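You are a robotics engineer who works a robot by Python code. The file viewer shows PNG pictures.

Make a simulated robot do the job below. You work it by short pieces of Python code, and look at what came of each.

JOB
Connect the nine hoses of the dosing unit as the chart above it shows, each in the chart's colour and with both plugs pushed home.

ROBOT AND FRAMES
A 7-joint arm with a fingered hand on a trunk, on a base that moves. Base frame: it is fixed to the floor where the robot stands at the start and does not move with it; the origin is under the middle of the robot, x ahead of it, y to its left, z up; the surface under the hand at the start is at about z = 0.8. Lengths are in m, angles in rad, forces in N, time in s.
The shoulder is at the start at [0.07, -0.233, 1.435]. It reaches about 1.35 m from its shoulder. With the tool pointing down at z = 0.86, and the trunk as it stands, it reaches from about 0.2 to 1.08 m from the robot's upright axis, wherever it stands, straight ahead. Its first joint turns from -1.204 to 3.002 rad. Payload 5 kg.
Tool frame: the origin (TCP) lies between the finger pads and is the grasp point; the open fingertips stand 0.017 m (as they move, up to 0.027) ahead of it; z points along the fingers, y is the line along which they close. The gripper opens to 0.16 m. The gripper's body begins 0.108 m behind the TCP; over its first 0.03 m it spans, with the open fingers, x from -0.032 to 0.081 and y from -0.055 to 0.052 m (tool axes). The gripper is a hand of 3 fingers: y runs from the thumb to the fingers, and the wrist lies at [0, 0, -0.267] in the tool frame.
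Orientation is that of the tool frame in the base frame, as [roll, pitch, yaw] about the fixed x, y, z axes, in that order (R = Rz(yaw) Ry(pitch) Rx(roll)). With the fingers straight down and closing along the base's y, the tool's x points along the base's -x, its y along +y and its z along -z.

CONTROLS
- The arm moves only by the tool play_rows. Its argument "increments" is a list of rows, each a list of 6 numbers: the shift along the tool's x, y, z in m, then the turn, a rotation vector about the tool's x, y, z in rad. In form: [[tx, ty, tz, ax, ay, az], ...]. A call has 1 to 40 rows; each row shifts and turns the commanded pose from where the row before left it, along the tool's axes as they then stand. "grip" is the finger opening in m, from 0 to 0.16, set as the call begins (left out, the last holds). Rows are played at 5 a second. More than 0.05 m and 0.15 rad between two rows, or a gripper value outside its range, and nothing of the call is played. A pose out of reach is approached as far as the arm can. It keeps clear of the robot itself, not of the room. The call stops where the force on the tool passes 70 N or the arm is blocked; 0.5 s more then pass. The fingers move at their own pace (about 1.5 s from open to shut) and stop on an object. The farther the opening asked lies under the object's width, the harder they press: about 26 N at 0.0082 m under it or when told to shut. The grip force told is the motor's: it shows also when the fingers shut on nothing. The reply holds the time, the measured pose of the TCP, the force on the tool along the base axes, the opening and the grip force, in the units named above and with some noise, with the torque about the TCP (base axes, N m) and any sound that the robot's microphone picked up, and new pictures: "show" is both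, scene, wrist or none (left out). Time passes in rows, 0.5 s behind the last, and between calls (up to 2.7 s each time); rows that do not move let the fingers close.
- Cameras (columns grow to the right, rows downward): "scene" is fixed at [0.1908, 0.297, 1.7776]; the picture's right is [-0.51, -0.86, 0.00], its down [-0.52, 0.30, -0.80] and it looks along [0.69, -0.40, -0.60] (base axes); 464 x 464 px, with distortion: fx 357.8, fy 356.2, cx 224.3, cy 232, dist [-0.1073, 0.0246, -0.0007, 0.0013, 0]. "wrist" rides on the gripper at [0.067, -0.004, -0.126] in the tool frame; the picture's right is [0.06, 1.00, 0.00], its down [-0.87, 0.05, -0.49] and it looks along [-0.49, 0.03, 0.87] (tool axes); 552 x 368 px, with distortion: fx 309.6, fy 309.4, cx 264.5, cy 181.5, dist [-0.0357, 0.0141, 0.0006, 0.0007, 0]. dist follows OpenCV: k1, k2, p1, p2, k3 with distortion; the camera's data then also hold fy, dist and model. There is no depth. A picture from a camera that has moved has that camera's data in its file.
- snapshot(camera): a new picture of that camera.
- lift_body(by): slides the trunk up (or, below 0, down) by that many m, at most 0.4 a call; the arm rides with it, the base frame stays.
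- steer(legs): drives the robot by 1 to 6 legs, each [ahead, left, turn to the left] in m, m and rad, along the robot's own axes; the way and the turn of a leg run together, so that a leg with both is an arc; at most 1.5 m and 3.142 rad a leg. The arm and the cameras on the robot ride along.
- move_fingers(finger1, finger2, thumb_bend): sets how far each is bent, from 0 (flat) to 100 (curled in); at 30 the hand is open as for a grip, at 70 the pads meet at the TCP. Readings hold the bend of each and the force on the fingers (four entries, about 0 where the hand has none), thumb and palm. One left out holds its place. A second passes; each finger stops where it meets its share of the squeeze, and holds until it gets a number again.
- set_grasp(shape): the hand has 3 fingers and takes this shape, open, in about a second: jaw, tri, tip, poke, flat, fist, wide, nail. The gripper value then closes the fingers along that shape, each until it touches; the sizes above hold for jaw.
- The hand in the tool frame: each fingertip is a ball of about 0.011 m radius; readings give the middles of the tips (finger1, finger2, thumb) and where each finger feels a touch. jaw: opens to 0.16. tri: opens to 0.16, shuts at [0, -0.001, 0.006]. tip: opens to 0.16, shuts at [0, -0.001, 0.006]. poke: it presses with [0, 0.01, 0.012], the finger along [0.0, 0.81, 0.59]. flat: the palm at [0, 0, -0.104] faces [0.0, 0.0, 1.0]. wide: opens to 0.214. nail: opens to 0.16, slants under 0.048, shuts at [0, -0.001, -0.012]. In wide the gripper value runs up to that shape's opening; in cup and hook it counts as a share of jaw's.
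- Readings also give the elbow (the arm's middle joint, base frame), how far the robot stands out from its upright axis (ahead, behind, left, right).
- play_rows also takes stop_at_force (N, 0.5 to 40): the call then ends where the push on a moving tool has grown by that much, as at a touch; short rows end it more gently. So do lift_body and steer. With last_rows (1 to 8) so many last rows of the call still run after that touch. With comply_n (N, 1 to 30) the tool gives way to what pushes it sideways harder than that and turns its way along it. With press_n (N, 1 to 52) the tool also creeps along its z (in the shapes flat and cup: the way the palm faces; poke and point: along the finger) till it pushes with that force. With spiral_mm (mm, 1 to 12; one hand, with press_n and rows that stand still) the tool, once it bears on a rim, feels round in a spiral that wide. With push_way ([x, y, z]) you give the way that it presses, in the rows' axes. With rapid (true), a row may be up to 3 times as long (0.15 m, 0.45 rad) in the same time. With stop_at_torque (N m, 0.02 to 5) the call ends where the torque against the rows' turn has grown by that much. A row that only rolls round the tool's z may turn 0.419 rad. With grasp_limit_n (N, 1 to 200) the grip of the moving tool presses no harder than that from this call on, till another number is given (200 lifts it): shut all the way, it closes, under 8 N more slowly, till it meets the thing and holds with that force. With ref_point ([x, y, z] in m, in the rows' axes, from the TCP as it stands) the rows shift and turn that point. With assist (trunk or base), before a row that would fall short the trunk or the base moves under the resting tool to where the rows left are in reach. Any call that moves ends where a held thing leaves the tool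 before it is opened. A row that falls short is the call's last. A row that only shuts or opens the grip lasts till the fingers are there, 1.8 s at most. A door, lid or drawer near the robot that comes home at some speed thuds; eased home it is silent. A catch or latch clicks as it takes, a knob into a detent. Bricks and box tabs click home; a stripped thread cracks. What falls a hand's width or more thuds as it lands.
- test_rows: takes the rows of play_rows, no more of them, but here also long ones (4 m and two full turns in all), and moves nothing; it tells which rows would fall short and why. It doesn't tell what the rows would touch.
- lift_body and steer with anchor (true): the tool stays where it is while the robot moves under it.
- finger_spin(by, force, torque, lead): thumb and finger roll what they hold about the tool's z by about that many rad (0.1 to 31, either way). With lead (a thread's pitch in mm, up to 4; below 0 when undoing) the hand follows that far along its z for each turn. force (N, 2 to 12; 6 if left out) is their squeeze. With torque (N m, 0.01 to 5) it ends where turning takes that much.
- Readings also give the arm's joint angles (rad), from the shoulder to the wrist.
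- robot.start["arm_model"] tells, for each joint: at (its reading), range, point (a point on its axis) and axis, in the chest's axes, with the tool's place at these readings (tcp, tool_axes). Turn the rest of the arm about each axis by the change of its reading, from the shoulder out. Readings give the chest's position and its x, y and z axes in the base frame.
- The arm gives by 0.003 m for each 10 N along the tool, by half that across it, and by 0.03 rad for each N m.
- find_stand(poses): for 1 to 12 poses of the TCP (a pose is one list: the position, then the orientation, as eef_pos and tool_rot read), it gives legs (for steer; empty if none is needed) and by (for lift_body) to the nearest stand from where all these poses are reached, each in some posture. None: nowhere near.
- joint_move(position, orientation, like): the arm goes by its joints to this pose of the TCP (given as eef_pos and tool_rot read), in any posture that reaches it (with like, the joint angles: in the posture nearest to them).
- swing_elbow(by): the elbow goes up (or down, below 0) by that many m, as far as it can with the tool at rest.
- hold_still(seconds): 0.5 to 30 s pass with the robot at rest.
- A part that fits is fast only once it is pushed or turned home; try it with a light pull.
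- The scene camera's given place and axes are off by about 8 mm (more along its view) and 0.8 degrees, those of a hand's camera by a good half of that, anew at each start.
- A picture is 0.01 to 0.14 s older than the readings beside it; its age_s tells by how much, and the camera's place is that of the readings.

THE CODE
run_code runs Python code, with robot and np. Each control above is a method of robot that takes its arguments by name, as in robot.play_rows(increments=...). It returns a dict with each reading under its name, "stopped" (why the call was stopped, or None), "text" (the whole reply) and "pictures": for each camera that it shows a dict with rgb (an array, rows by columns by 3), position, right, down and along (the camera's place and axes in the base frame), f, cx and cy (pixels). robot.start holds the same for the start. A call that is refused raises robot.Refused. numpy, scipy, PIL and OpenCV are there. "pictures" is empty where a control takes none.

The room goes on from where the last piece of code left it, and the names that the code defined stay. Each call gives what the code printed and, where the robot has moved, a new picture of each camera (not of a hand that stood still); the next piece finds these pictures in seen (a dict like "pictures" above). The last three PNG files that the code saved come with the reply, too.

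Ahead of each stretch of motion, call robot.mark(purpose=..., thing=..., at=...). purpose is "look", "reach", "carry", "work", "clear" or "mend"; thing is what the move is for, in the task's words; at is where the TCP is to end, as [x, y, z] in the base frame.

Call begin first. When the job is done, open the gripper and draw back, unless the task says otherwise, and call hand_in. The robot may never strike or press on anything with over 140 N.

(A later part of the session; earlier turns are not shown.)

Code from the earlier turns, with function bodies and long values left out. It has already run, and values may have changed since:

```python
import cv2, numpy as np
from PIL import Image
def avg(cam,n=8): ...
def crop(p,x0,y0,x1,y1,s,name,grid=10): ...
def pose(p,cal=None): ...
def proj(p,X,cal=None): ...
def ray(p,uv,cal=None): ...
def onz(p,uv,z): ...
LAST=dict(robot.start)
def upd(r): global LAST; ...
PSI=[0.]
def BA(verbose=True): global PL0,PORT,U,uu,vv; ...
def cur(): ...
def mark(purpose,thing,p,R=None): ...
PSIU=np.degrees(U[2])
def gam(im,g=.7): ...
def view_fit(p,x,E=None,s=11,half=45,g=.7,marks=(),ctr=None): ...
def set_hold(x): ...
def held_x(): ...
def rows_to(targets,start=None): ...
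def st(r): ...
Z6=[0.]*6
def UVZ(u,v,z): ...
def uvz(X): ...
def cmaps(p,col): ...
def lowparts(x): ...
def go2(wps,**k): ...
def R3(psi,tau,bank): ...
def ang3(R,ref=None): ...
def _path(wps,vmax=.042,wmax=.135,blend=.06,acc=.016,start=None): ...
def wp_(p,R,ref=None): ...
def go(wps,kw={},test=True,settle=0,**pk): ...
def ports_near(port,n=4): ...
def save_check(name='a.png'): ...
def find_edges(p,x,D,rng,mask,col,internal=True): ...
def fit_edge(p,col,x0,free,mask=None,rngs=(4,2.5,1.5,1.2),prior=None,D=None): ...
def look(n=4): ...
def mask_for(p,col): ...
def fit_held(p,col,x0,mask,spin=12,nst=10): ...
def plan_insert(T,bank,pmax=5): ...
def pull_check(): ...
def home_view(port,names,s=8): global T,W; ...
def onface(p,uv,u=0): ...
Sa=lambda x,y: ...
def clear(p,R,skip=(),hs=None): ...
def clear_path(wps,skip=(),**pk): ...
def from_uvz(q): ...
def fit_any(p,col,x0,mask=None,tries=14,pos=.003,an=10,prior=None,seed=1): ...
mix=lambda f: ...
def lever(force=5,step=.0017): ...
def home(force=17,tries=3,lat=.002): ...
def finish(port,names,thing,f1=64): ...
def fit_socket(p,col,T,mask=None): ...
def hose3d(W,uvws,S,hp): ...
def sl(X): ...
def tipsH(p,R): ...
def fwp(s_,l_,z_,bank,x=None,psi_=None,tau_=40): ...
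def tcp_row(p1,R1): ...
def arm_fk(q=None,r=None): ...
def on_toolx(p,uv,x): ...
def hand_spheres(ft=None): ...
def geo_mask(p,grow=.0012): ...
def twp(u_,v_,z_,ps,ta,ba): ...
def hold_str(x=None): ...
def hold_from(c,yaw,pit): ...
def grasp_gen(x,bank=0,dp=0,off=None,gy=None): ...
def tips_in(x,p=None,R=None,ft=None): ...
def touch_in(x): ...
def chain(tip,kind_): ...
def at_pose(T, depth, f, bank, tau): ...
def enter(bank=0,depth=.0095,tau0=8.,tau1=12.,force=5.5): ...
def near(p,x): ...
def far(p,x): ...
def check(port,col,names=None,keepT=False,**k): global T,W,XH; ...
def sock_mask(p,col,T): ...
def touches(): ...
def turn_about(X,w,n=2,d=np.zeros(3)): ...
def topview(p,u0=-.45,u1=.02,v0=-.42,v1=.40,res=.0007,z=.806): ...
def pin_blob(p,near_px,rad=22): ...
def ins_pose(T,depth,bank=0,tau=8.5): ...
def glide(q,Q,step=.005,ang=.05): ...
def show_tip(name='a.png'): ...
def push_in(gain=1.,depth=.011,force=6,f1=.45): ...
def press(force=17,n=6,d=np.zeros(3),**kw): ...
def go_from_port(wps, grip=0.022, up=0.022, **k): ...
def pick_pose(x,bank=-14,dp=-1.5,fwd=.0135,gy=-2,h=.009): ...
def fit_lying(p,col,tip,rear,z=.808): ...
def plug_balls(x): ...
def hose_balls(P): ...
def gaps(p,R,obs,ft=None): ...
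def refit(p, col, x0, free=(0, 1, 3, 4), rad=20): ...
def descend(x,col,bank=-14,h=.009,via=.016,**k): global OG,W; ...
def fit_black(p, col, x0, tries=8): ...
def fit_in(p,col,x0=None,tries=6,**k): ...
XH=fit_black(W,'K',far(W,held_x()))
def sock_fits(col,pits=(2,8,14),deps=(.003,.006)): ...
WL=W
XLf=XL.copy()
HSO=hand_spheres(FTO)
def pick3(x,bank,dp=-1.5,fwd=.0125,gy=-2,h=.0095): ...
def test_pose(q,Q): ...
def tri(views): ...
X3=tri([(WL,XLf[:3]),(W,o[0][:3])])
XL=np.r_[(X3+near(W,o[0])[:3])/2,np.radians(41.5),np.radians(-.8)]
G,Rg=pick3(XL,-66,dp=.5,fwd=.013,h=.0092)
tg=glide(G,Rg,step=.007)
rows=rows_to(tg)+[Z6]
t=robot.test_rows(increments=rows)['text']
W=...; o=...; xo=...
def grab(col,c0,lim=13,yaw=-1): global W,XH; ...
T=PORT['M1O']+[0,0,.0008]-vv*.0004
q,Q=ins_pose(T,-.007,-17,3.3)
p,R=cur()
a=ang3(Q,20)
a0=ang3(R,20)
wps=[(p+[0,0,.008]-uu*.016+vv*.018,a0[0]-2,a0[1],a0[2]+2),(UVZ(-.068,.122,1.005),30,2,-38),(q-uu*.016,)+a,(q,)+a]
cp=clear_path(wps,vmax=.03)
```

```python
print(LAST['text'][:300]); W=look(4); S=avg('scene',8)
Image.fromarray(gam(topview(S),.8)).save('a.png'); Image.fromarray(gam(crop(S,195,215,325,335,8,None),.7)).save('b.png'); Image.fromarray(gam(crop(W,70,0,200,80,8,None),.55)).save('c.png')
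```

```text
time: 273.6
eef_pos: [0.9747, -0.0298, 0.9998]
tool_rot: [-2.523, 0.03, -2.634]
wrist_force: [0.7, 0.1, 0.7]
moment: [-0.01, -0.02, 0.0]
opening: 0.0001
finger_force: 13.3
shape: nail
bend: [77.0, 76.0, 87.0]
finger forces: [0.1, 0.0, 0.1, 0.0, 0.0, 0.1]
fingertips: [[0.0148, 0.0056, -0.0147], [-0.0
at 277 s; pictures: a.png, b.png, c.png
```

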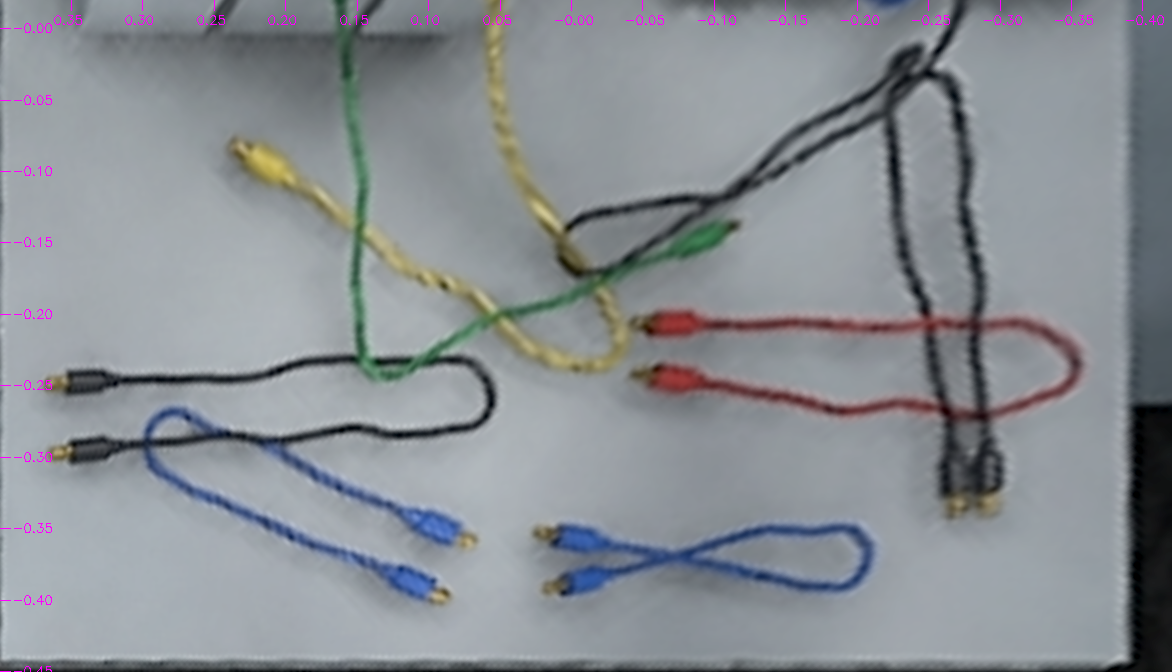

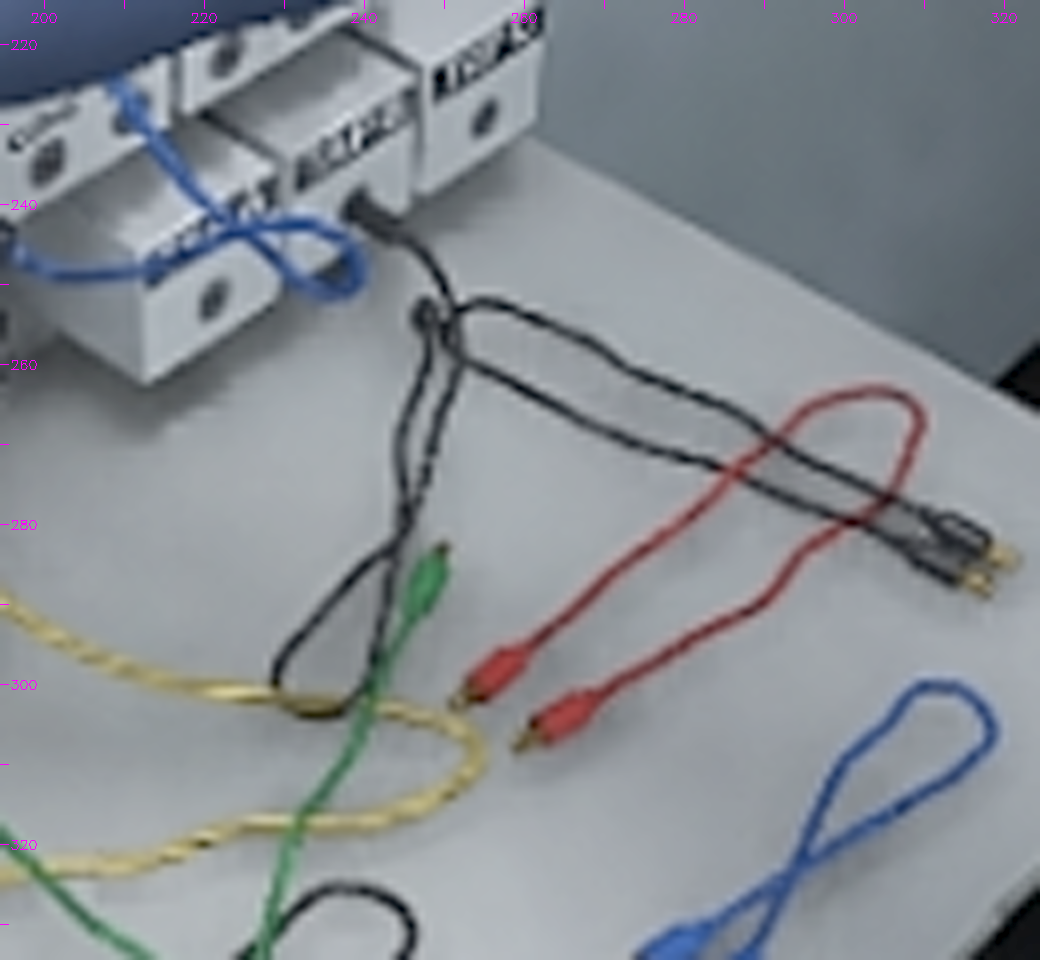

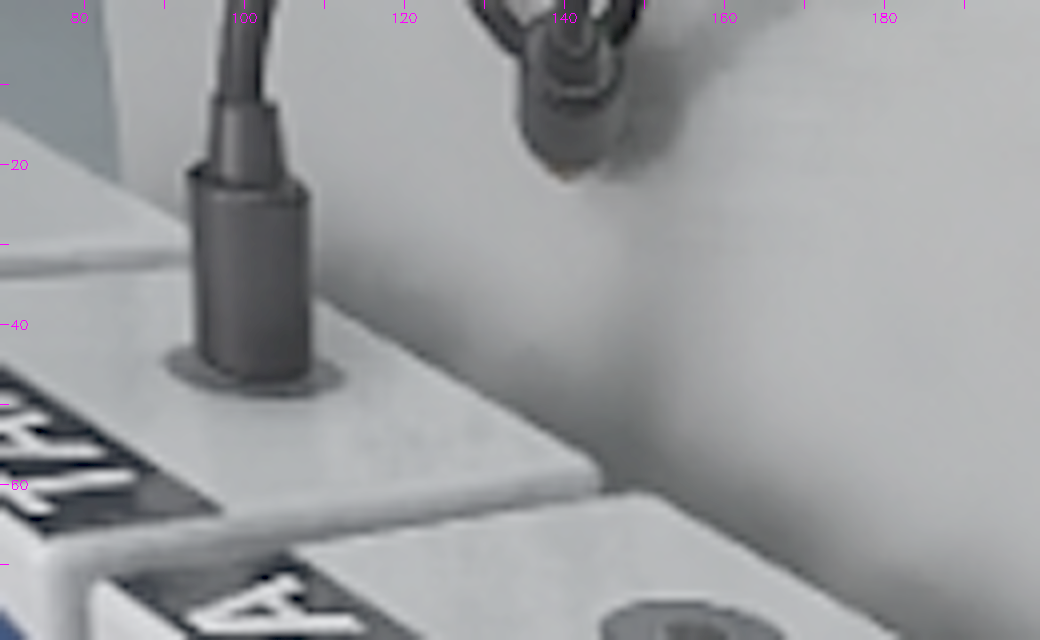

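```python
def rayp(p,uv): t,d=ray(p,[uv]); return t+d[0]
Xp=tri([(S,rayp(S,(247.7,254))),(W,rayp(W,(141,12)))]); print('plug',uvz(Xp),proj(S,Xp),proj(W,Xp)); W0=W; S0=S
HS=HSO
wps=[(UVZ(-.19,.135,.98),15,6,-20),(UVZ(-.31,.07,.95),0,8,-8),(UVZ(-.29,-.07,.93),-25,8,0),(UVZ(-.14,-.115,.905),-38,6,0)]
cp=clear_path(wps); print(cp)
if all(v[0]>=8 for v in cp[1].values()):
    mark('mend','black hose (plug under Tap B)',*[wps[-1][0],R3(*wps[-1][1:])])
    r=go2(wps,kw=dict(grip=.024,grasp_limit_n=12),settle=1); W=look(4); Image.fromarray(gam(W['rgb'],.6)).resize((1104,736),Image.BICUBIC).save('a.png')
```

```text
plug [-0.0268 -0.2274  0.8143] [[247.66829317 253.79447223]] [[141.55890771  11.67679045]]
(16, {'table': (92, 'f1', 15), 'unit': (52, 'th-M1', 0), 'plugs': (27, 'th-M2H', 0), 'blue': (22, 'th', 0), 'yel': (108, 'f2', 0), 'grn': (98, 'f2', 0)})
17 rows; err mm [-1.5 -1.6 -1.3] ang [-37.6   5.9  -0. ] | None t 280.7 F [-0.3, 0.0, -0.7] ff [0.1, 0.1, 0.0, 0.0, 0.0, 0.0]
at 281 s; pictures: scene, wrist, a.png
```

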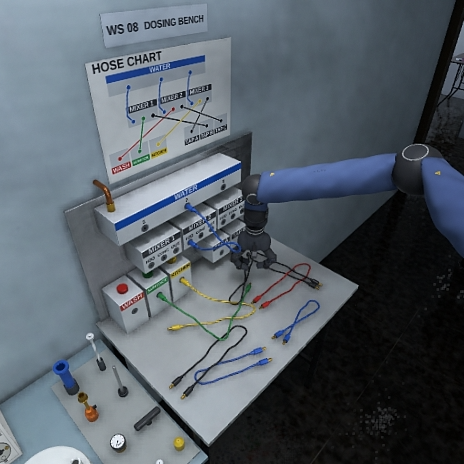

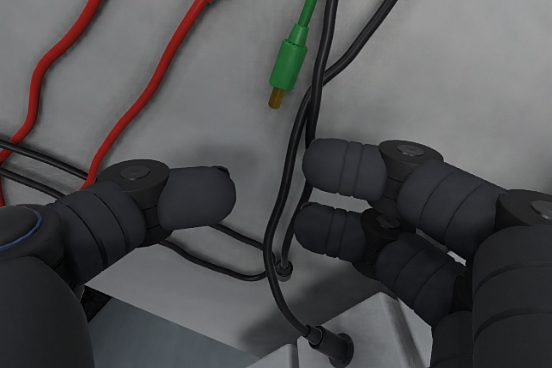

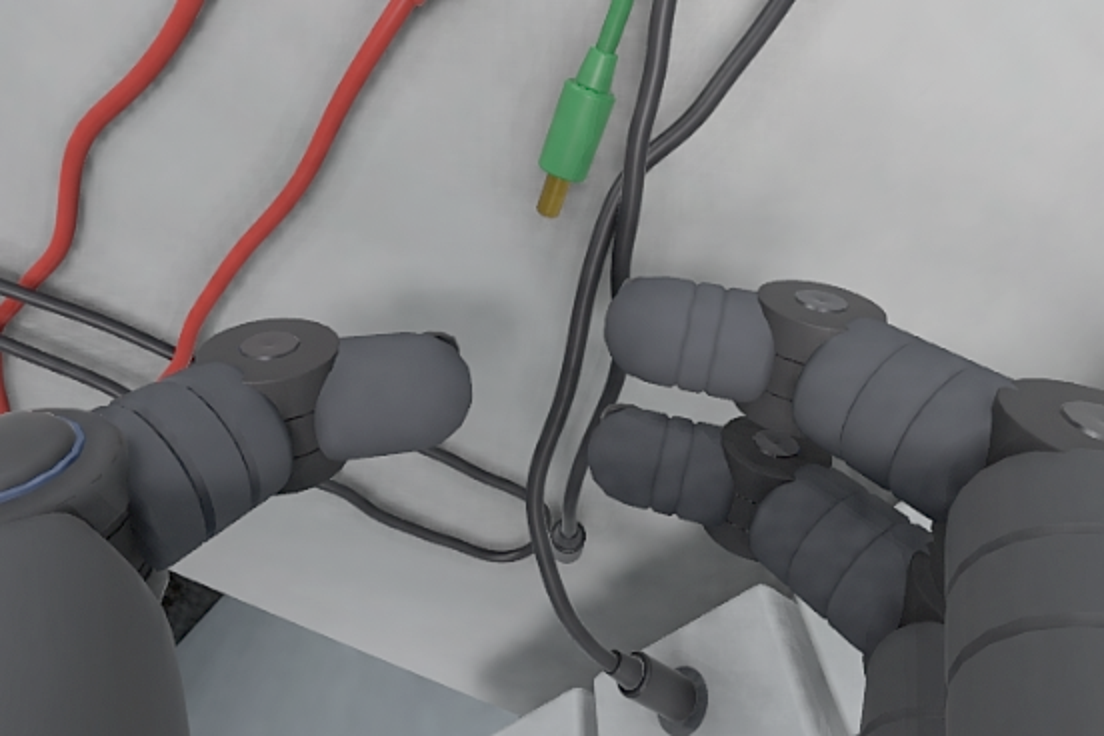

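```python
from scipy.ndimage import map_coordinates
def strand(p,pts,step=10,rh=.0031*.98,half=12,chan=None,verbose=True):
    # centre and width of a hose along a pixel polyline -> 3D points
    pts=np.array(pts,float); s=np.r_[0,np.cumsum(np.linalg.norm(np.diff(pts,axis=0),axis=1))]; I=(p['rgb'].astype(float).mean(2) if chan is None else p['rgb'][...,chan].astype(float)); out=[]
    at=lambda t:np.array([np.interp(t,s,pts[:,0]),np.interp(t,s,pts[:,1])])
    for t in np.arange(4,s[-1]-3,step):
        c=at(t); d=at(t+4)-at(t-4); d/=np.linalg.norm(d); n=np.array([-d[1],d[0]]); o=np.arange(-half,half+.01,.1)
        pr=np.mean([map_coordinates(I,(c+d*k+np.outer(o,n))[:,::-1].T,order=1) for k in(-2,-1,0,1,2)],0); g=np.gradient(pr); g=np.convolve(g,np.ones(9)/9,'same'); m=len(o)//2
        i0=np.argmin(g[6:m])+6; i1=m+np.argmax(g[m:-6]); e0,e1=c+n*o[i0],c+n*o[i1]; t_,dd=ray(p,[e0,e1,(e0+e1)/2]); dd=dd/np.linalg.norm(dd,axis=1)[:,None]
        an=np.arccos(dd[0]@dd[1]); X=t_+dd[2]*rh/np.sin(an/2); out.append(X)
        if verbose: print(((e0+e1)/2).round(0),round(o[i1]-o[i0],1),uvz(X),round(-g[i0]*10),round(g[i1]*10))
    return np.array(out)
W1_=W
print('K2a'); A1=strand(W,np.array([(662,4),(650,90),(637,160),(628,230),(620,275)])/2,half=9)
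A2=strand(W,np.array([(615,375),(600,420),(580,470),(570,520)])/2,step=7,half=8)
print('TB'); B1=strand(W,np.array([(780,4),(730,70),(680,130),(655,155)])/2,step=15,half=9); B2=strand(W,np.array([(605,220),(585,300),(565,390),(545,450),(535,500),(545,560),(570,620),(605,655)])/2,step=18,half=9)
Image.fromarray(gam(crop(W,230,180,330,300,8,None),.55)).save('a.png')
```

```text
K2a
[331.   6.] 11.6 [-0.1545 -0.0509  0.815 ] 83 38
[329.  16.] 12.0 [-0.1535 -0.0548  0.824 ] 74 34
[328.  26.] 11.7 [-0.1501 -0.0583  0.8224] 63 29
[327.  36.] 11.4 [-0.1468 -0.0622  0.8206] 77 36
[325.  46.] 11.5 [-0.1454 -0.0663  0.8253] 66 35
[322.  55.] 11.3 [-0.1427 -0.0705  0.8253] 57 34
[320.  65.] 11.3 [-0.141  -0.0747  0.8283] 47 43
[318.  75.] 10.5 [-0.1349 -0.0803  0.8184] 17 29
[316.  85.] 10.2 [-0.1304 -0.0852  0.816 ] 29 26
[316.  95.] 10.3 [-0.1281 -0.089   0.8211] 59 27
[313. 105.] 12.5 [-0.1377 -0.0873  0.8554] 53 20
[316. 115.] 3.8 [-0.0011 -0.1618  0.5328] 58 6
[311. 124.] 10.2 [-0.1203 -0.1022  0.8296] 53 26
[310. 134.] 9.9 [-0.1154 -0.1079  0.8279] 40 35
[307. 191.] 8.7 [-0.0847 -0.1412  0.8269] 61 47
[304. 198.] 8.3 [-0.0784 -0.1494  0.8214] 45 48
[300. 204.] 4.5 [ 0.0169 -0.2351  0.6753] 9 49
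[297. 210.] 5.1 [-0.0059 -0.221   0.7181] 9 47
[295. 217.] 6.6 [-0.0464 -0.1891  0.7858] 2 52
[292. 223.] 5.5 [-0.0165 -0.2219  0.7471] 3 39
[290. 230.] 7.6 [-0.0628 -0.1809  0.8203] 12 41
[288. 237.] 7.8 [-0.065  -0.182   0.8285] 55 36
[286. 244.] 7.5 [-0.0583 -0.1912  0.825 ] 42 39
[285. 251.] 7.1 [-0.0486 -0.2031  0.8186] 29 34
TB
[387.   5.] 11.4 [-0.1318 -0.0309  0.8127] 82 27
[378.  17.] 11.0 [-0.1295 -0.0373  0.8097] 78 46
[369.  29.] 10.8 [-0.1286 -0.0445  0.8098] 74 47
[360.  41.] 10.7 [-0.1282 -0.052   0.8117] 72 46
[351.  53.] 10.7 [-0.1284 -0.0596  0.8156] 80 47
[341.  64.] 10.7 [-0.1294 -0.0673  0.8189] 81 53
[329.  74.] 10.4 [-0.1296 -0.0756  0.8165] 71 36
[299. 113.] 5.0 [-0.0644 -0.1484  0.646 ] 6 39
[296. 131.] 10.1 [-0.1243 -0.1107  0.831 ] 29 46
[292. 149.] 9.9 [-0.1193 -0.1202  0.8338] 36 52
[289. 166.] 10.0 [-0.1158 -0.1277  0.8416] 48 48
[285. 184.] 9.8 [-0.1101 -0.1373  0.8448] 42 60
[280. 201.] 9.4 [-0.1029 -0.1496  0.8447] 45 50
[274. 218.] 9.2 [-0.0983 -0.1611  0.8479] 36 53
[269. 235.] 9.2 [-0.0952 -0.1704  0.8548] 52 51
[268. 254.] 10.8 [-0.1046 -0.1602  0.8825] 21 62
[273. 271.] 3.6 [ 0.0915 -0.3769  0.6644] 26 12
[275. 289.] 8.8 [-0.0677 -0.1954  0.8698] 56 52
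[282. 305.] 8.6 [-0.055  -0.2026  0.8738] 36 31
[293. 320.] 7.6 [-0.021  -0.2266  0.8615] 20 18
at 281 s; pictures: a.png
```

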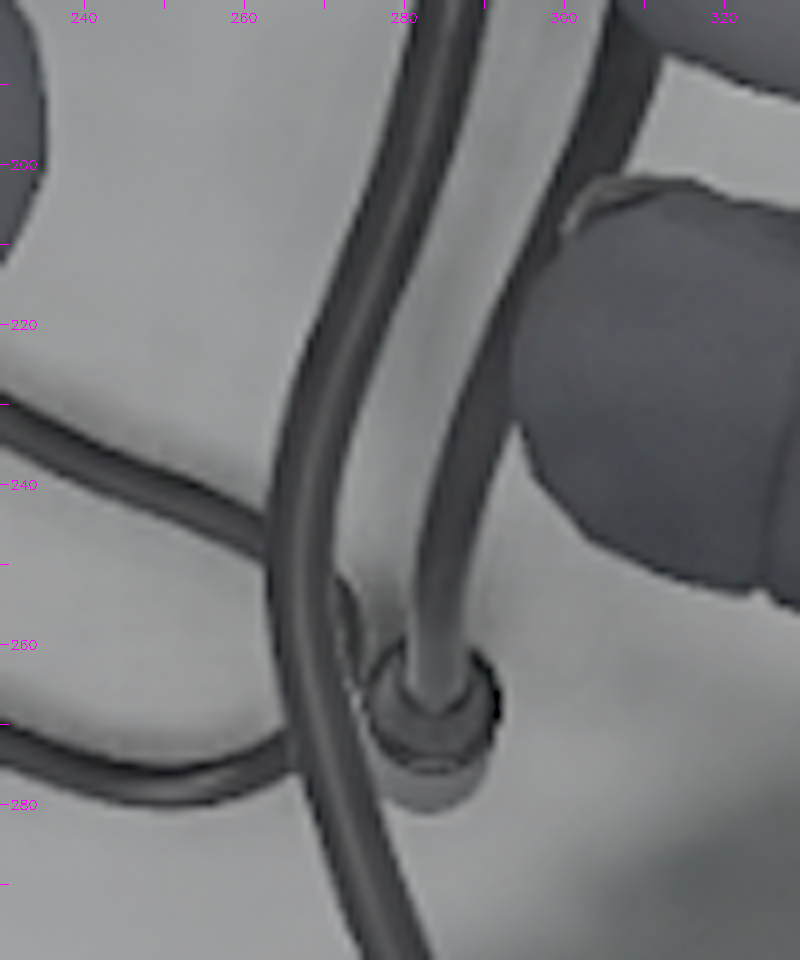

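```python
Hh=UVZ(-.085,-.141,.827); psi=PSIU-52; Rh=R3(psi,5,10); Gh=Hh-Rh[:,2]*.003
print(clear(Gh,Rh),clear(Gh+Rh[:,1]*.008,Rh))
q=Gh+Rh[:,1]*.006+[0,0,.042]
mark('mend','black hose (plug under Tap B)',Gh,Rh)
r=go2([(q,psi,5,10)],kw=dict(grip=.016),vmax=.025,settle=1); W=look(4); Image.fromarray(gam(W['rgb'],.6)).resize((1104,736),Image.BICUBIC).save('a.png'); print(uvz(arm_fk()[0][4]))
```

```text
{'table': (15, 'th'), 'unit': (23, 'f2-TA'), 'plugs': (58, 'f2-TB'), 'blue': (153, 'wrist'), 'yel': (149, 'cam'), 'grn': (217, 'cam')} {'table': (16, 'th'), 'unit': (17, 'f2-TA'), 'plugs': (61, 'f2-TB'), 'blue': (148, 'wrist'), 'yel': (147, 'cam'), 'grn': (216, 'cam')}
6 rows; err mm [ 0.8  2.4 -0.1] ang [-36.6   5.    9.6] | None t 283.0 F [0.4, 0.1, 0.0] ff [0.0, 0.0, 0.0, 0.1, 0.1, 0.0] 
[-0.1559 -0.1252  1.2168]
at 283 s; pictures: scene, wrist, a.png
```

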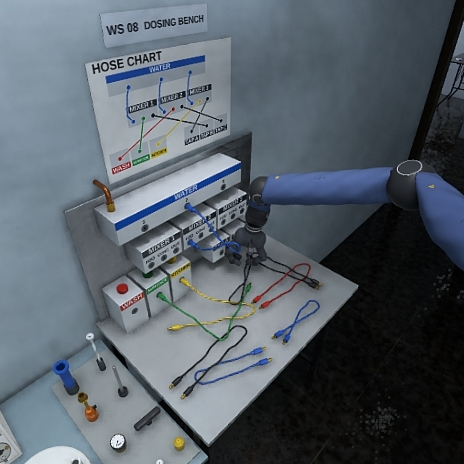

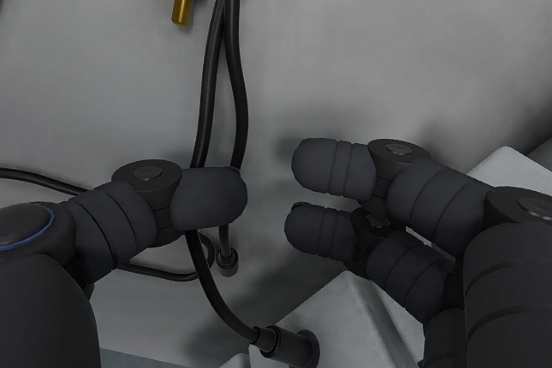

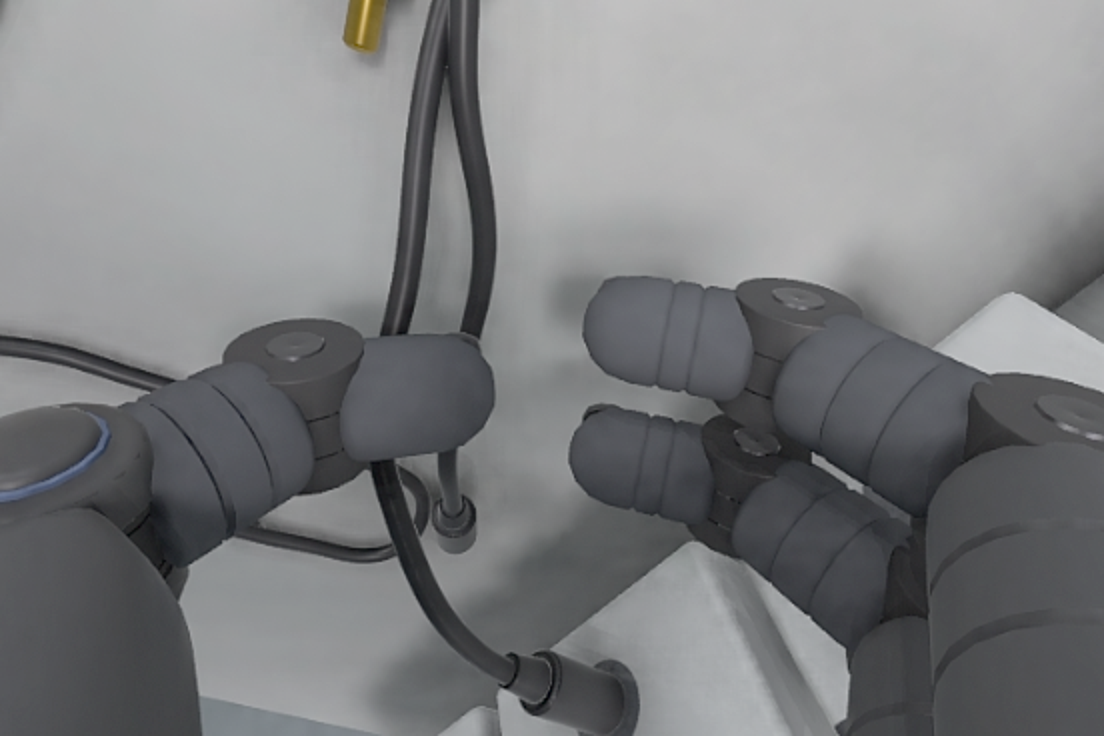

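```python
W2_=W
def match(p,pts,p2,poly,zr=(.79,.9)):
    poly=np.array(poly,float); P=np.concatenate([np.linspace(a,b,60) for a,b in zip(poly,poly[1:])]); out=[]
    for uv in pts:
        Xs=np.array([onz(p,[uv],z) for z in np.arange(*zr,.0005)]); q=proj(p2,Xs); d=np.linalg.norm(q[:,None]-P[None],axis=2).min(1); i=d.argmin(); out.append(Xs[i]); print(np.round(uv),uvz(Xs[i]),round(d[i],1))
    return np.array(out)
A3=strand(W,np.array([(462,4),(464,80),(474,150),(483,220),(480,290),(472,335)])/2,step=14,half=10,verbose=False)
B3=strand(W,np.array([(436,40),(422,120),(414,200),(406,280),(397,335)])/2,step=14,half=10,verbose=False)
pa=np.array([(662,4),(650,90),(637,160),(628,230),(620,280),(618,340),(614,382),(608,397),(590,435),(576,474),(570,502),(570,525)])/2
pb=np.array([(650,160),(620,190),(603,225),(592,262),(584,298),(578,332),(570,368),(560,402),(548,436),(538,470),(535,505),(540,545),(550,578),(564,610),(605,655)])/2
print('K2a'); KA=match(W,list(proj(W,A3))+[(224,235),(226,248)],W1_,pa); print('TB'); KB=match(W,list(proj(W,B3))+[(192,235),(200,265),(212,295),(230,322)],W1_,pb)
print('plug',uvz(tri([(W,rayp(W,(227,258))),(W1_,rayp(W1_,(284,267)))])),uvz(tri([(W,rayp(W,(228,269))),(W1_,rayp(W1_,(283,274)))])))
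```

```text
K2a
[232.   6.] [-0.1275 -0.0931  0.836 ] 0.0
[235.  20.] [-0.122  -0.0967  0.8245] 0.1
[235.  34.] [-0.1183 -0.1011  0.8225] 0.1
[232.  48.] [-0.1182 -0.1052  0.8355] 0.0
[234.  62.] [-0.1124 -0.1102  0.827 ] 0.1
[236.  76.] [-0.1057 -0.1158  0.818 ] 0.0
[239.  90.] [-0.0969 -0.1228  0.8055] 0.1
[241. 103.] [-0.0892 -0.1297  0.799 ] 0.1
[242. 117.] [-0.0838 -0.1357  0.8   ] 0.0
[241. 131.] [-0.0806 -0.1407  0.8065] 0.1
[240. 145.] [-0.0827 -0.1424  0.823 ] 0.1
[237. 159.] [-0.0785 -0.1502  0.8225] 0.0
[224 235] [-0.0397 -0.2115  0.807 ] 0.0
[226 248] [-0.0276 -0.2247  0.803 ] 0.0
TB
[217.  24.] [-0.1268 -0.103   0.8225] 0.0
[214.  38.] [-0.1243 -0.1079  0.823 ] 0.1
[212.  51.] [-0.1221 -0.1128  0.825 ] 0.1
[210.  65.] [-0.1197 -0.1175  0.828 ] 0.0
[209.  79.] [-0.1171 -0.1224  0.83  ] 0.0
[207.  93.] [-0.1144 -0.127   0.833 ] 0.1
[206. 107.] [-0.1114 -0.132   0.8345] 0.0
[205. 121.] [-0.1086 -0.1372  0.8365] 0.0
[203. 135.] [-0.1058 -0.1425  0.8385] 0.1
[201. 149.] [-0.1034 -0.1479  0.841 ] 0.1
[197. 162.] [-0.1016 -0.153   0.8445] 0.1
[192 235] [-0.0808 -0.1883  0.8495] 0.0
[200 265] [-0.0677 -0.2001  0.855 ] 0.0
[212 295] [-0.0607 -0.1997  0.8715] 0.1
[230 322] [-0.0673 -0.1795  0.899 ] 0.3
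plug [-0.0148 -0.2397  0.7958] [ 0.0066 -0.2643  0.7798]
at 283 s; pictures: none, as the robot has not moved
```

```python
print(np.array([uvz(a) for a in A3])); print(np.array([uvz(a) for a in B3])[-4:])
Hh=UVZ(-.083,-.1415,.821); Rh=R3(psi,5,8); Gh=Hh-Rh[:,2]*.002; p,R=cur()
lat=Rh[:,1]*[1,1,0]; print((p-Gh)@lat)
r=go2([(Gh+lat*.007+[0,0,.014],psi,5,8),(Gh,psi,5,8)],vmax=.016,acc=.008,settle=1); W=look(4); Image.fromarray(gam(crop(W,170,60,350,300,4,None),.55)).save('a.png')
```

```text
[[-0.1263 -0.0934  0.8254]
 [-0.0998 -0.1043  0.6692]
 [-0.0916 -0.1135  0.6627]
 [-0.1169 -0.106   0.8285]
 [-0.1126 -0.11    0.8279]
 [-0.1077 -0.1144  0.8263]
 [-0.1029 -0.1184  0.8267]
 [-0.0967 -0.1241  0.8227]
 [-0.0917 -0.1295  0.8228]
 [-0.0879 -0.1347  0.8255]
 [-0.0843 -0.141   0.8269]
 [-0.0788 -0.1499  0.8231]]
[[-0.1085 -0.1372  0.8362]
 [-0.1066 -0.1413  0.8415]
 [-0.105  -0.1455  0.8463]
 [-0.1021 -0.1522  0.8459]]
0.006787600119223888
7 rows; err mm [0.9 0.6 1. ] ang [-36.1   4.9   8.1] | None t 284.6 F [1.8, 0.4, 4.0] ff [0.1, 0.1, 0.0, 0.1, 0.0, 0.0]
at 285 s; pictures: scene, wrist, a.png
```

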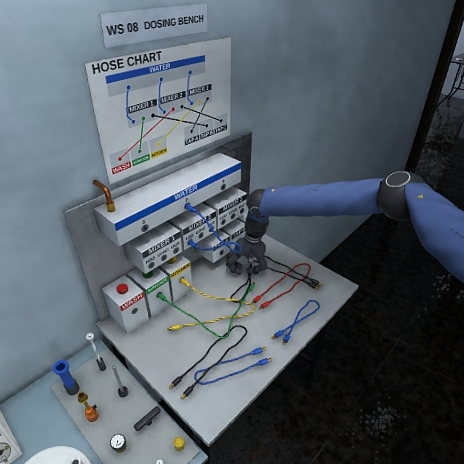

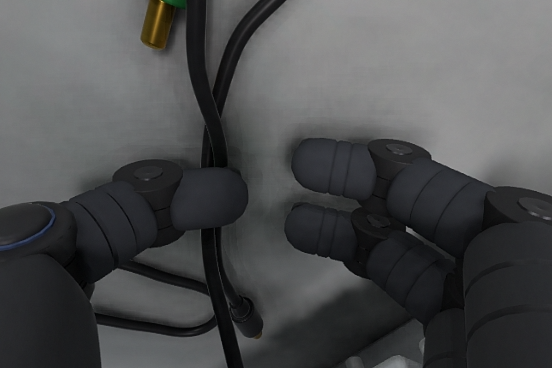

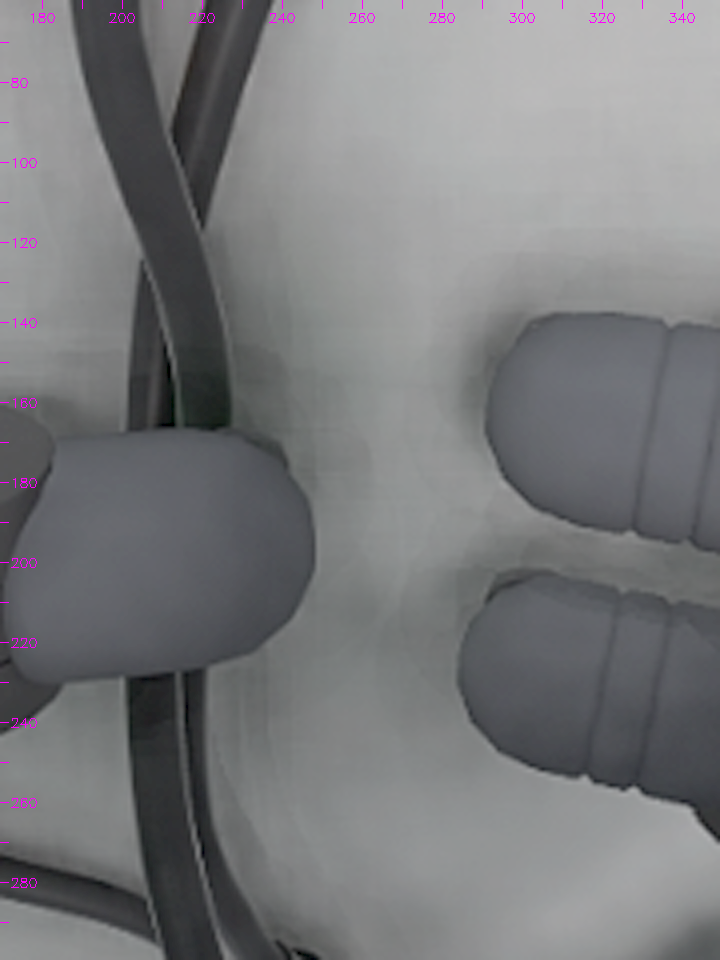

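```python
p,R=cur(); psi=PSIU-62
q=UVZ(-.146,-.062,.868); Rh=R3(psi,2,-6); print(clear(q-[0,0,.045],Rh))
mark('mend','black hose (plug under Tap B)',q-[0,0,.043],Rh)
r=go2([(p+[0,0,.04],PSI[0],5,6),(q,psi,2,-6)],kw=dict(grip=.02),vmax=.03,settle=1); W=look(4); Image.fromarray(gam(W['rgb'],.6)).resize((1104,736),Image.BICUBIC).save('a.png')
```

```text
{'table': (9, 'f1'), 'unit': (67, 'f2-TA'), 'plugs': (81, 'wrist-M2H'), 'blue': (40, 'wrist'), 'yel': (65, 'f1'), 'grn': (138, 'cam')}
8 rows; err mm [-1.9 -0.3 -1.1] ang [-46.2   2.2  -5.9] | None t 287.1 F [0.6, 0.0, 0.2] ff [0.1, 0.0, 0.0, 0.0, 0.1, 0.0]
at 287 s; pictures: scene, wrist, a.png
```

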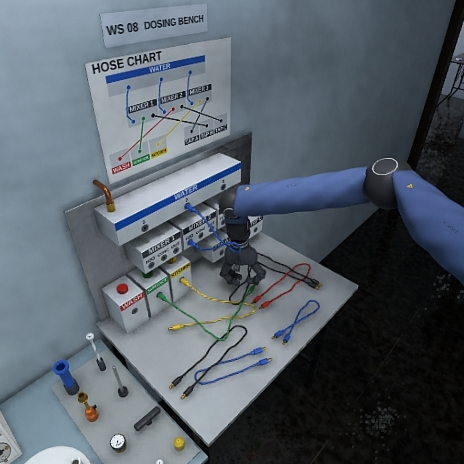

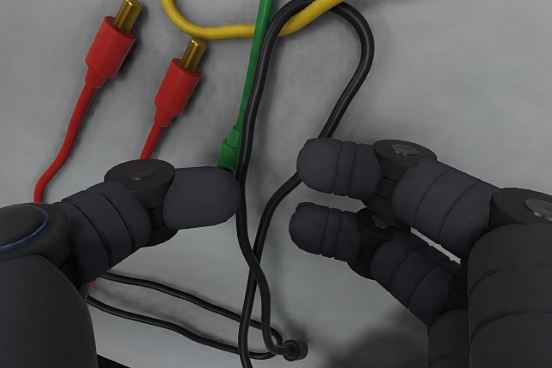

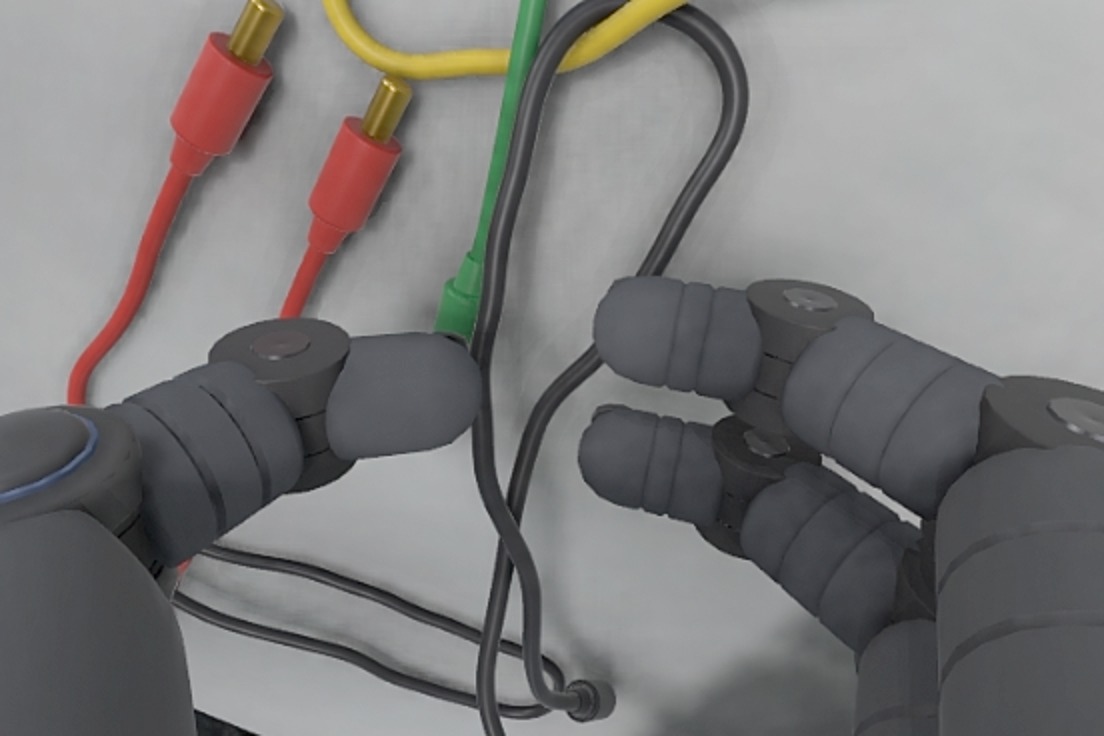

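```python
print('K2a'); A4=strand(W,np.array([(535,90),(520,140),(505,205),(494,260),(490,320)])/2,step=12,half=11,chan=1)
A5=strand(W,np.array([(482,440),(486,480),(500,518)])/2,step=8,half=9); A6=strand(W,np.array([(525,565),(533,600),(531,650),(537,685)])/2,step=12,half=7)
print('TB'); B4=strand(W,np.array([(738,100),(718,160),(685,215),(655,268)])/2,step=16,half=11); B5=strand(W,np.array([(590,362),(550,400),(532,440),(520,485)])/2,step=14,half=9)
print('green',[uvz(onz(W,[uv],z)) for uv,z in [((228,150),.808),((235,135),.807),((243,110),.804),((254,60),.804)]])
print(uvz(onz(W,[(296,351)],.814)))
```

```text
K2a
[265.  49.] 11.8 [-0.179  -0.0281  0.7976] 21 23
[263.  60.] 12.0 [-0.177  -0.0325  0.8036] 26 22
[260.  72.] 11.8 [-0.1751 -0.038   0.8042] 31 27
[258.  84.] 11.8 [-0.1731 -0.0429  0.8075] 25 22
[255.  95.] 11.8 [-0.1714 -0.048   0.8106] 32 31
[252. 107.] 11.9 [-0.1699 -0.0526  0.8152] 29 27
[249. 119.] 11.8 [-0.168  -0.0581  0.8171] 40 33
[248. 131.] 11.7 [-0.1655 -0.0633  0.8191] 32 27
[246. 142.] 11.8 [-0.163  -0.0673  0.8236] 36 24
[248. 155.] 5.1 [-0.1364 -0.1677  0.6409] 30 21
[241. 224.] 11.0 [-0.1422 -0.1055  0.8367] 55 83
[242. 232.] 10.9 [-0.1392 -0.1093  0.8378] 52 92
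[243. 240.] 10.5 [-0.1349 -0.1165  0.835 ] 67 84
[245. 248.] 10.4 [-0.131  -0.1203  0.8356] 59 64
[248. 255.] 9.0 [-0.1199 -0.142   0.8175] 8 79
[263. 286.] 9.6 [-0.1057 -0.141   0.8372] 47 48
[265. 298.] 9.8 [-0.1025 -0.1423  0.8438] 33 72
[266. 310.] 9.9 [-0.0997 -0.1456  0.8491] 40 55
[265. 322.] 9.0 [-0.0883 -0.166   0.8416] 44 12
[266. 334.] 7.6 [-0.0665 -0.2036  0.8231] 13 61
TB
[367.  54.] 13.0 [-0.137  -0.0019  0.8086] 59 36
[363.  69.] 12.4 [-0.133  -0.0086  0.8048] 57 54
[355.  83.] 12.0 [-0.1318 -0.0159  0.8049] 60 50
[347.  96.] 11.8 [-0.1313 -0.0234  0.8061] 54 51
[339. 110.] 11.7 [-0.1308 -0.031   0.8086] 42 52
[331. 124.] 11.4 [-0.1291 -0.0393  0.8086] 35 49
[292. 183.] 10.6 [-0.1279 -0.078   0.8166] 49 51
[281. 193.] 10.3 [-0.1289 -0.0874  0.8157] 47 44
[272. 204.] 10.3 [-0.1302 -0.0946  0.8197] 39 35
[266. 216.] 9.9 [-0.1276 -0.1059  0.8182] 35 36
[262. 230.] 9.7 [-0.1246 -0.1152  0.8199] 41 51
green [array([-0.1682, -0.0852,  0.808 ]), array([-0.1693, -0.075 ,  0.807 ]), array([-0.1726, -0.0608,  0.804 ]), array([-0.181 , -0.0348,  0.804 ])]
[-0.0259 -0.2203  0.814 ]
at 287 s; pictures: none, as the robot has not moved
```

```python
Gh=UVZ(-.149,-.092,.8335); Rh=R3(psi,0,0)
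mark('mend','black hose (plug under Tap B)',Gh,Rh)
r=go2([(Gh+[0,0,.024],psi,0,0),(Gh,psi,0,0)],vmax=.018,acc=.009,settle=1); W=look(4); Image.fromarray(gam(crop(W,170,60,350,300,4,None),.55)).save('a.png')
```

```text
6 rows; err mm [ 1.1 -2.4  0.8] ang [-46.4  -0.3   0.1] | None t 288.4 F [-0.2, 0.2, 0.3] ff [0.0, 0.0, 0.0, 0.1, 0.0, 0.0]
at 288 s; pictures: scene, wrist, a.png
```

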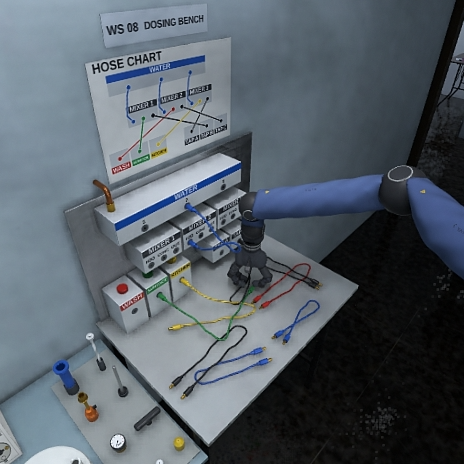

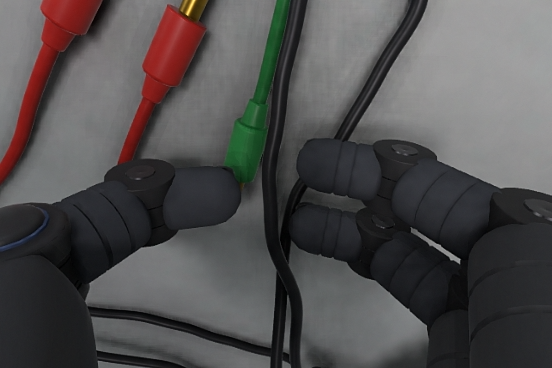

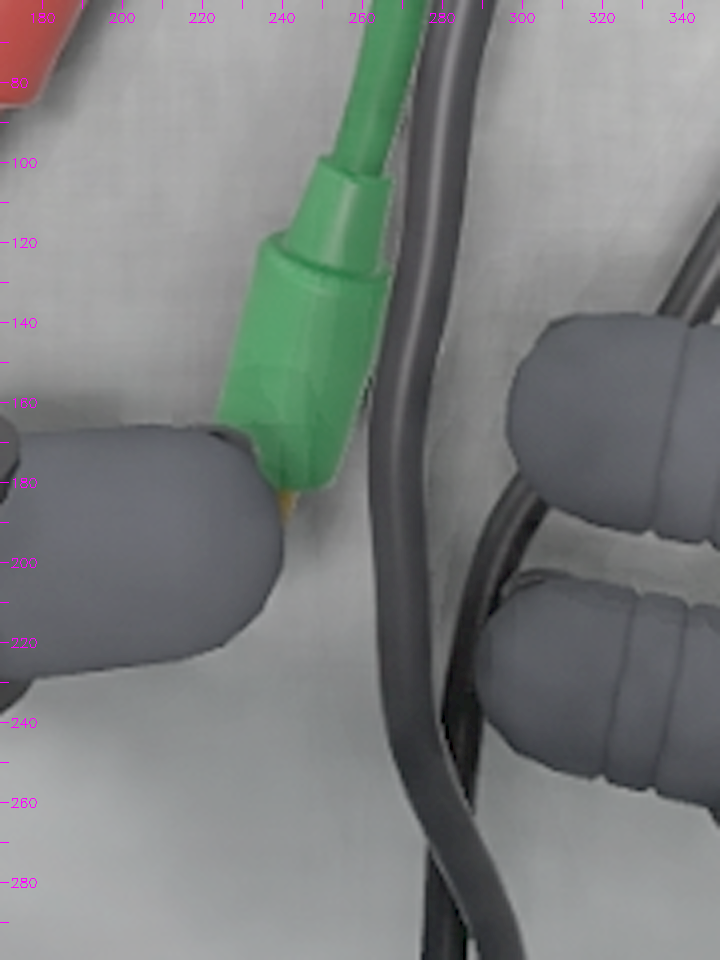

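```python
A4=strand(W,[(276,120),(272,150),(269,175),(270,210),(272,240),(279,260)],step=10,half=11,chan=1,verbose=False); p,R=cur(); print(((A4-p)@R*1000).round(1))
B5=strand(W,[(301,183),(293,196),(288,210)],step=6,half=9,verbose=False); print(((B5-p)@R*1000).round(1))
```

```text
[[ 22.8   1.9  21.4]
 [ 21.6   1.   12.9]
 [ 16.1   0.6  15.7]
 [ 11.    0.2  17. ]
 [  7.7  -0.1  14.1]
 [  2.6  -0.2  14.5]
 [ -1.2   0.1  12.3]
 [ -5.4   0.8  11. ]
 [-12.6   1.5  13.9]
 [-12.9   1.7   6.6]
 [-16.7   2.    4.4]
 [-25.7   3.    8.7]
 [-32.7   4.3   9.9]
 [-43.5   6.6  15.1]]
[[-11.3  16.5  28.2]
 [-13.6  15.1  26.9]
 [-17.4  14.5  27.8]
 [-37.7  17.3  53.8]]
at 288 s; pictures: none, as the robot has not moved
```

```python
p,R=cur(); q=p+R@np.array([-.012,.0015,.0065])
r=upd(robot.play_rows(increments=rows_to([((p+q)/2,R),(q,R)]))); st(r)
r=upd(robot.play_rows(increments=[Z6]*4,grip=0,grasp_limit_n=8)); st(r); print(r['fingertips'],r.get('touch'))
W=look(3); Image.fromarray(gam(crop(W,170,60,350,300,4,None),.55)).save('a.png')
```

```text
None | t 289.1 F(u,v,z) [-0.2  0.4  0.1] mean None ff [0.0, 0.1, 0.1, 0.0, 0.0, 0.0] []
None | t 290.7 F(u,v,z) [0.3 0.1 0.5] mean [0.22, 0.31, 0.27] ff [0.0, 0.1, 0.0, 0.0, 0.0, 0.0] []
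[[0.0149, 0.0084, -0.0114], [-0.0148, 0.0078, -0.0115], [-0.0001, -0.0141, -0.0128]] None
at 291 s; pictures: scene, wrist, a.png
```

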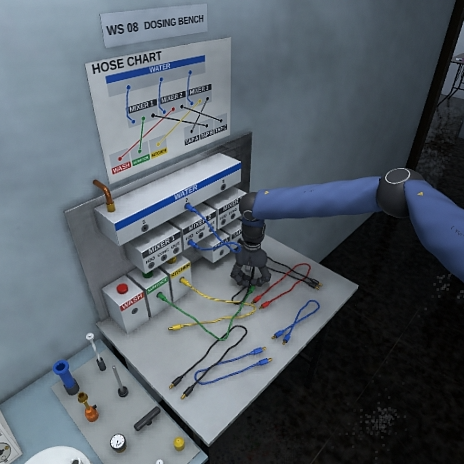

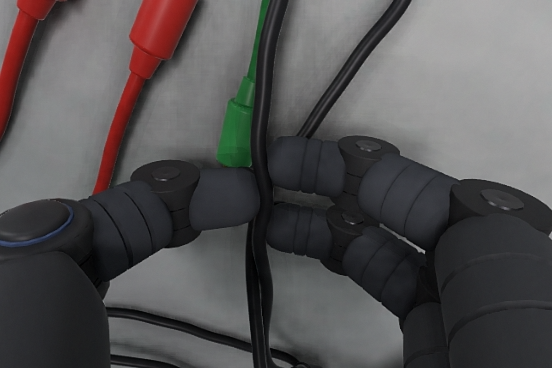

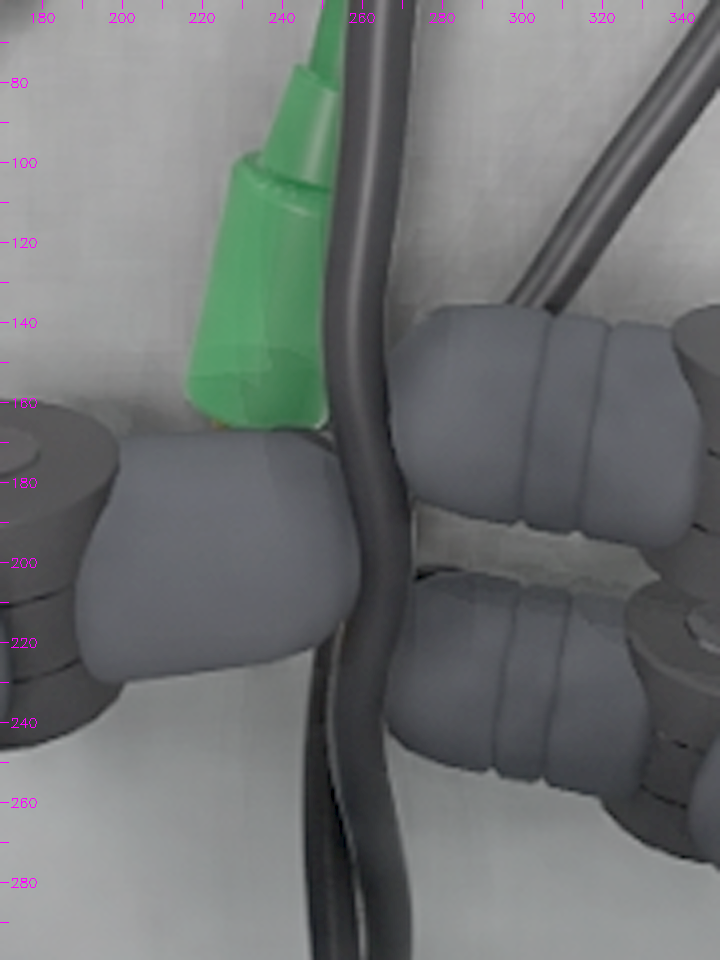

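```python
r=upd(robot.play_rows(increments=[Z6]*4,grip=0,grasp_limit_n=14)); st(r); print(r['fingertips'],r.get('touch'),r['opening'],r['finger_force'])
W=look(3); Image.fromarray(gam(crop(W,170,60,350,300,4,None),.55)).save('a.png')
```

```text
None | t 291.9 F(u,v,z) [1.5 0.  0.6] mean [0.63, 0.32, 0.26] ff [0.0, 0.0, 0.1, 0.0, 0.0, 0.0] []
[[0.0155, 0.0083, -0.0118], [-0.0152, 0.0083, -0.0119], [0.0003, -0.0128, -0.013]] None 0.0 13.9
at 292 s; pictures: scene, wrist, a.png
```

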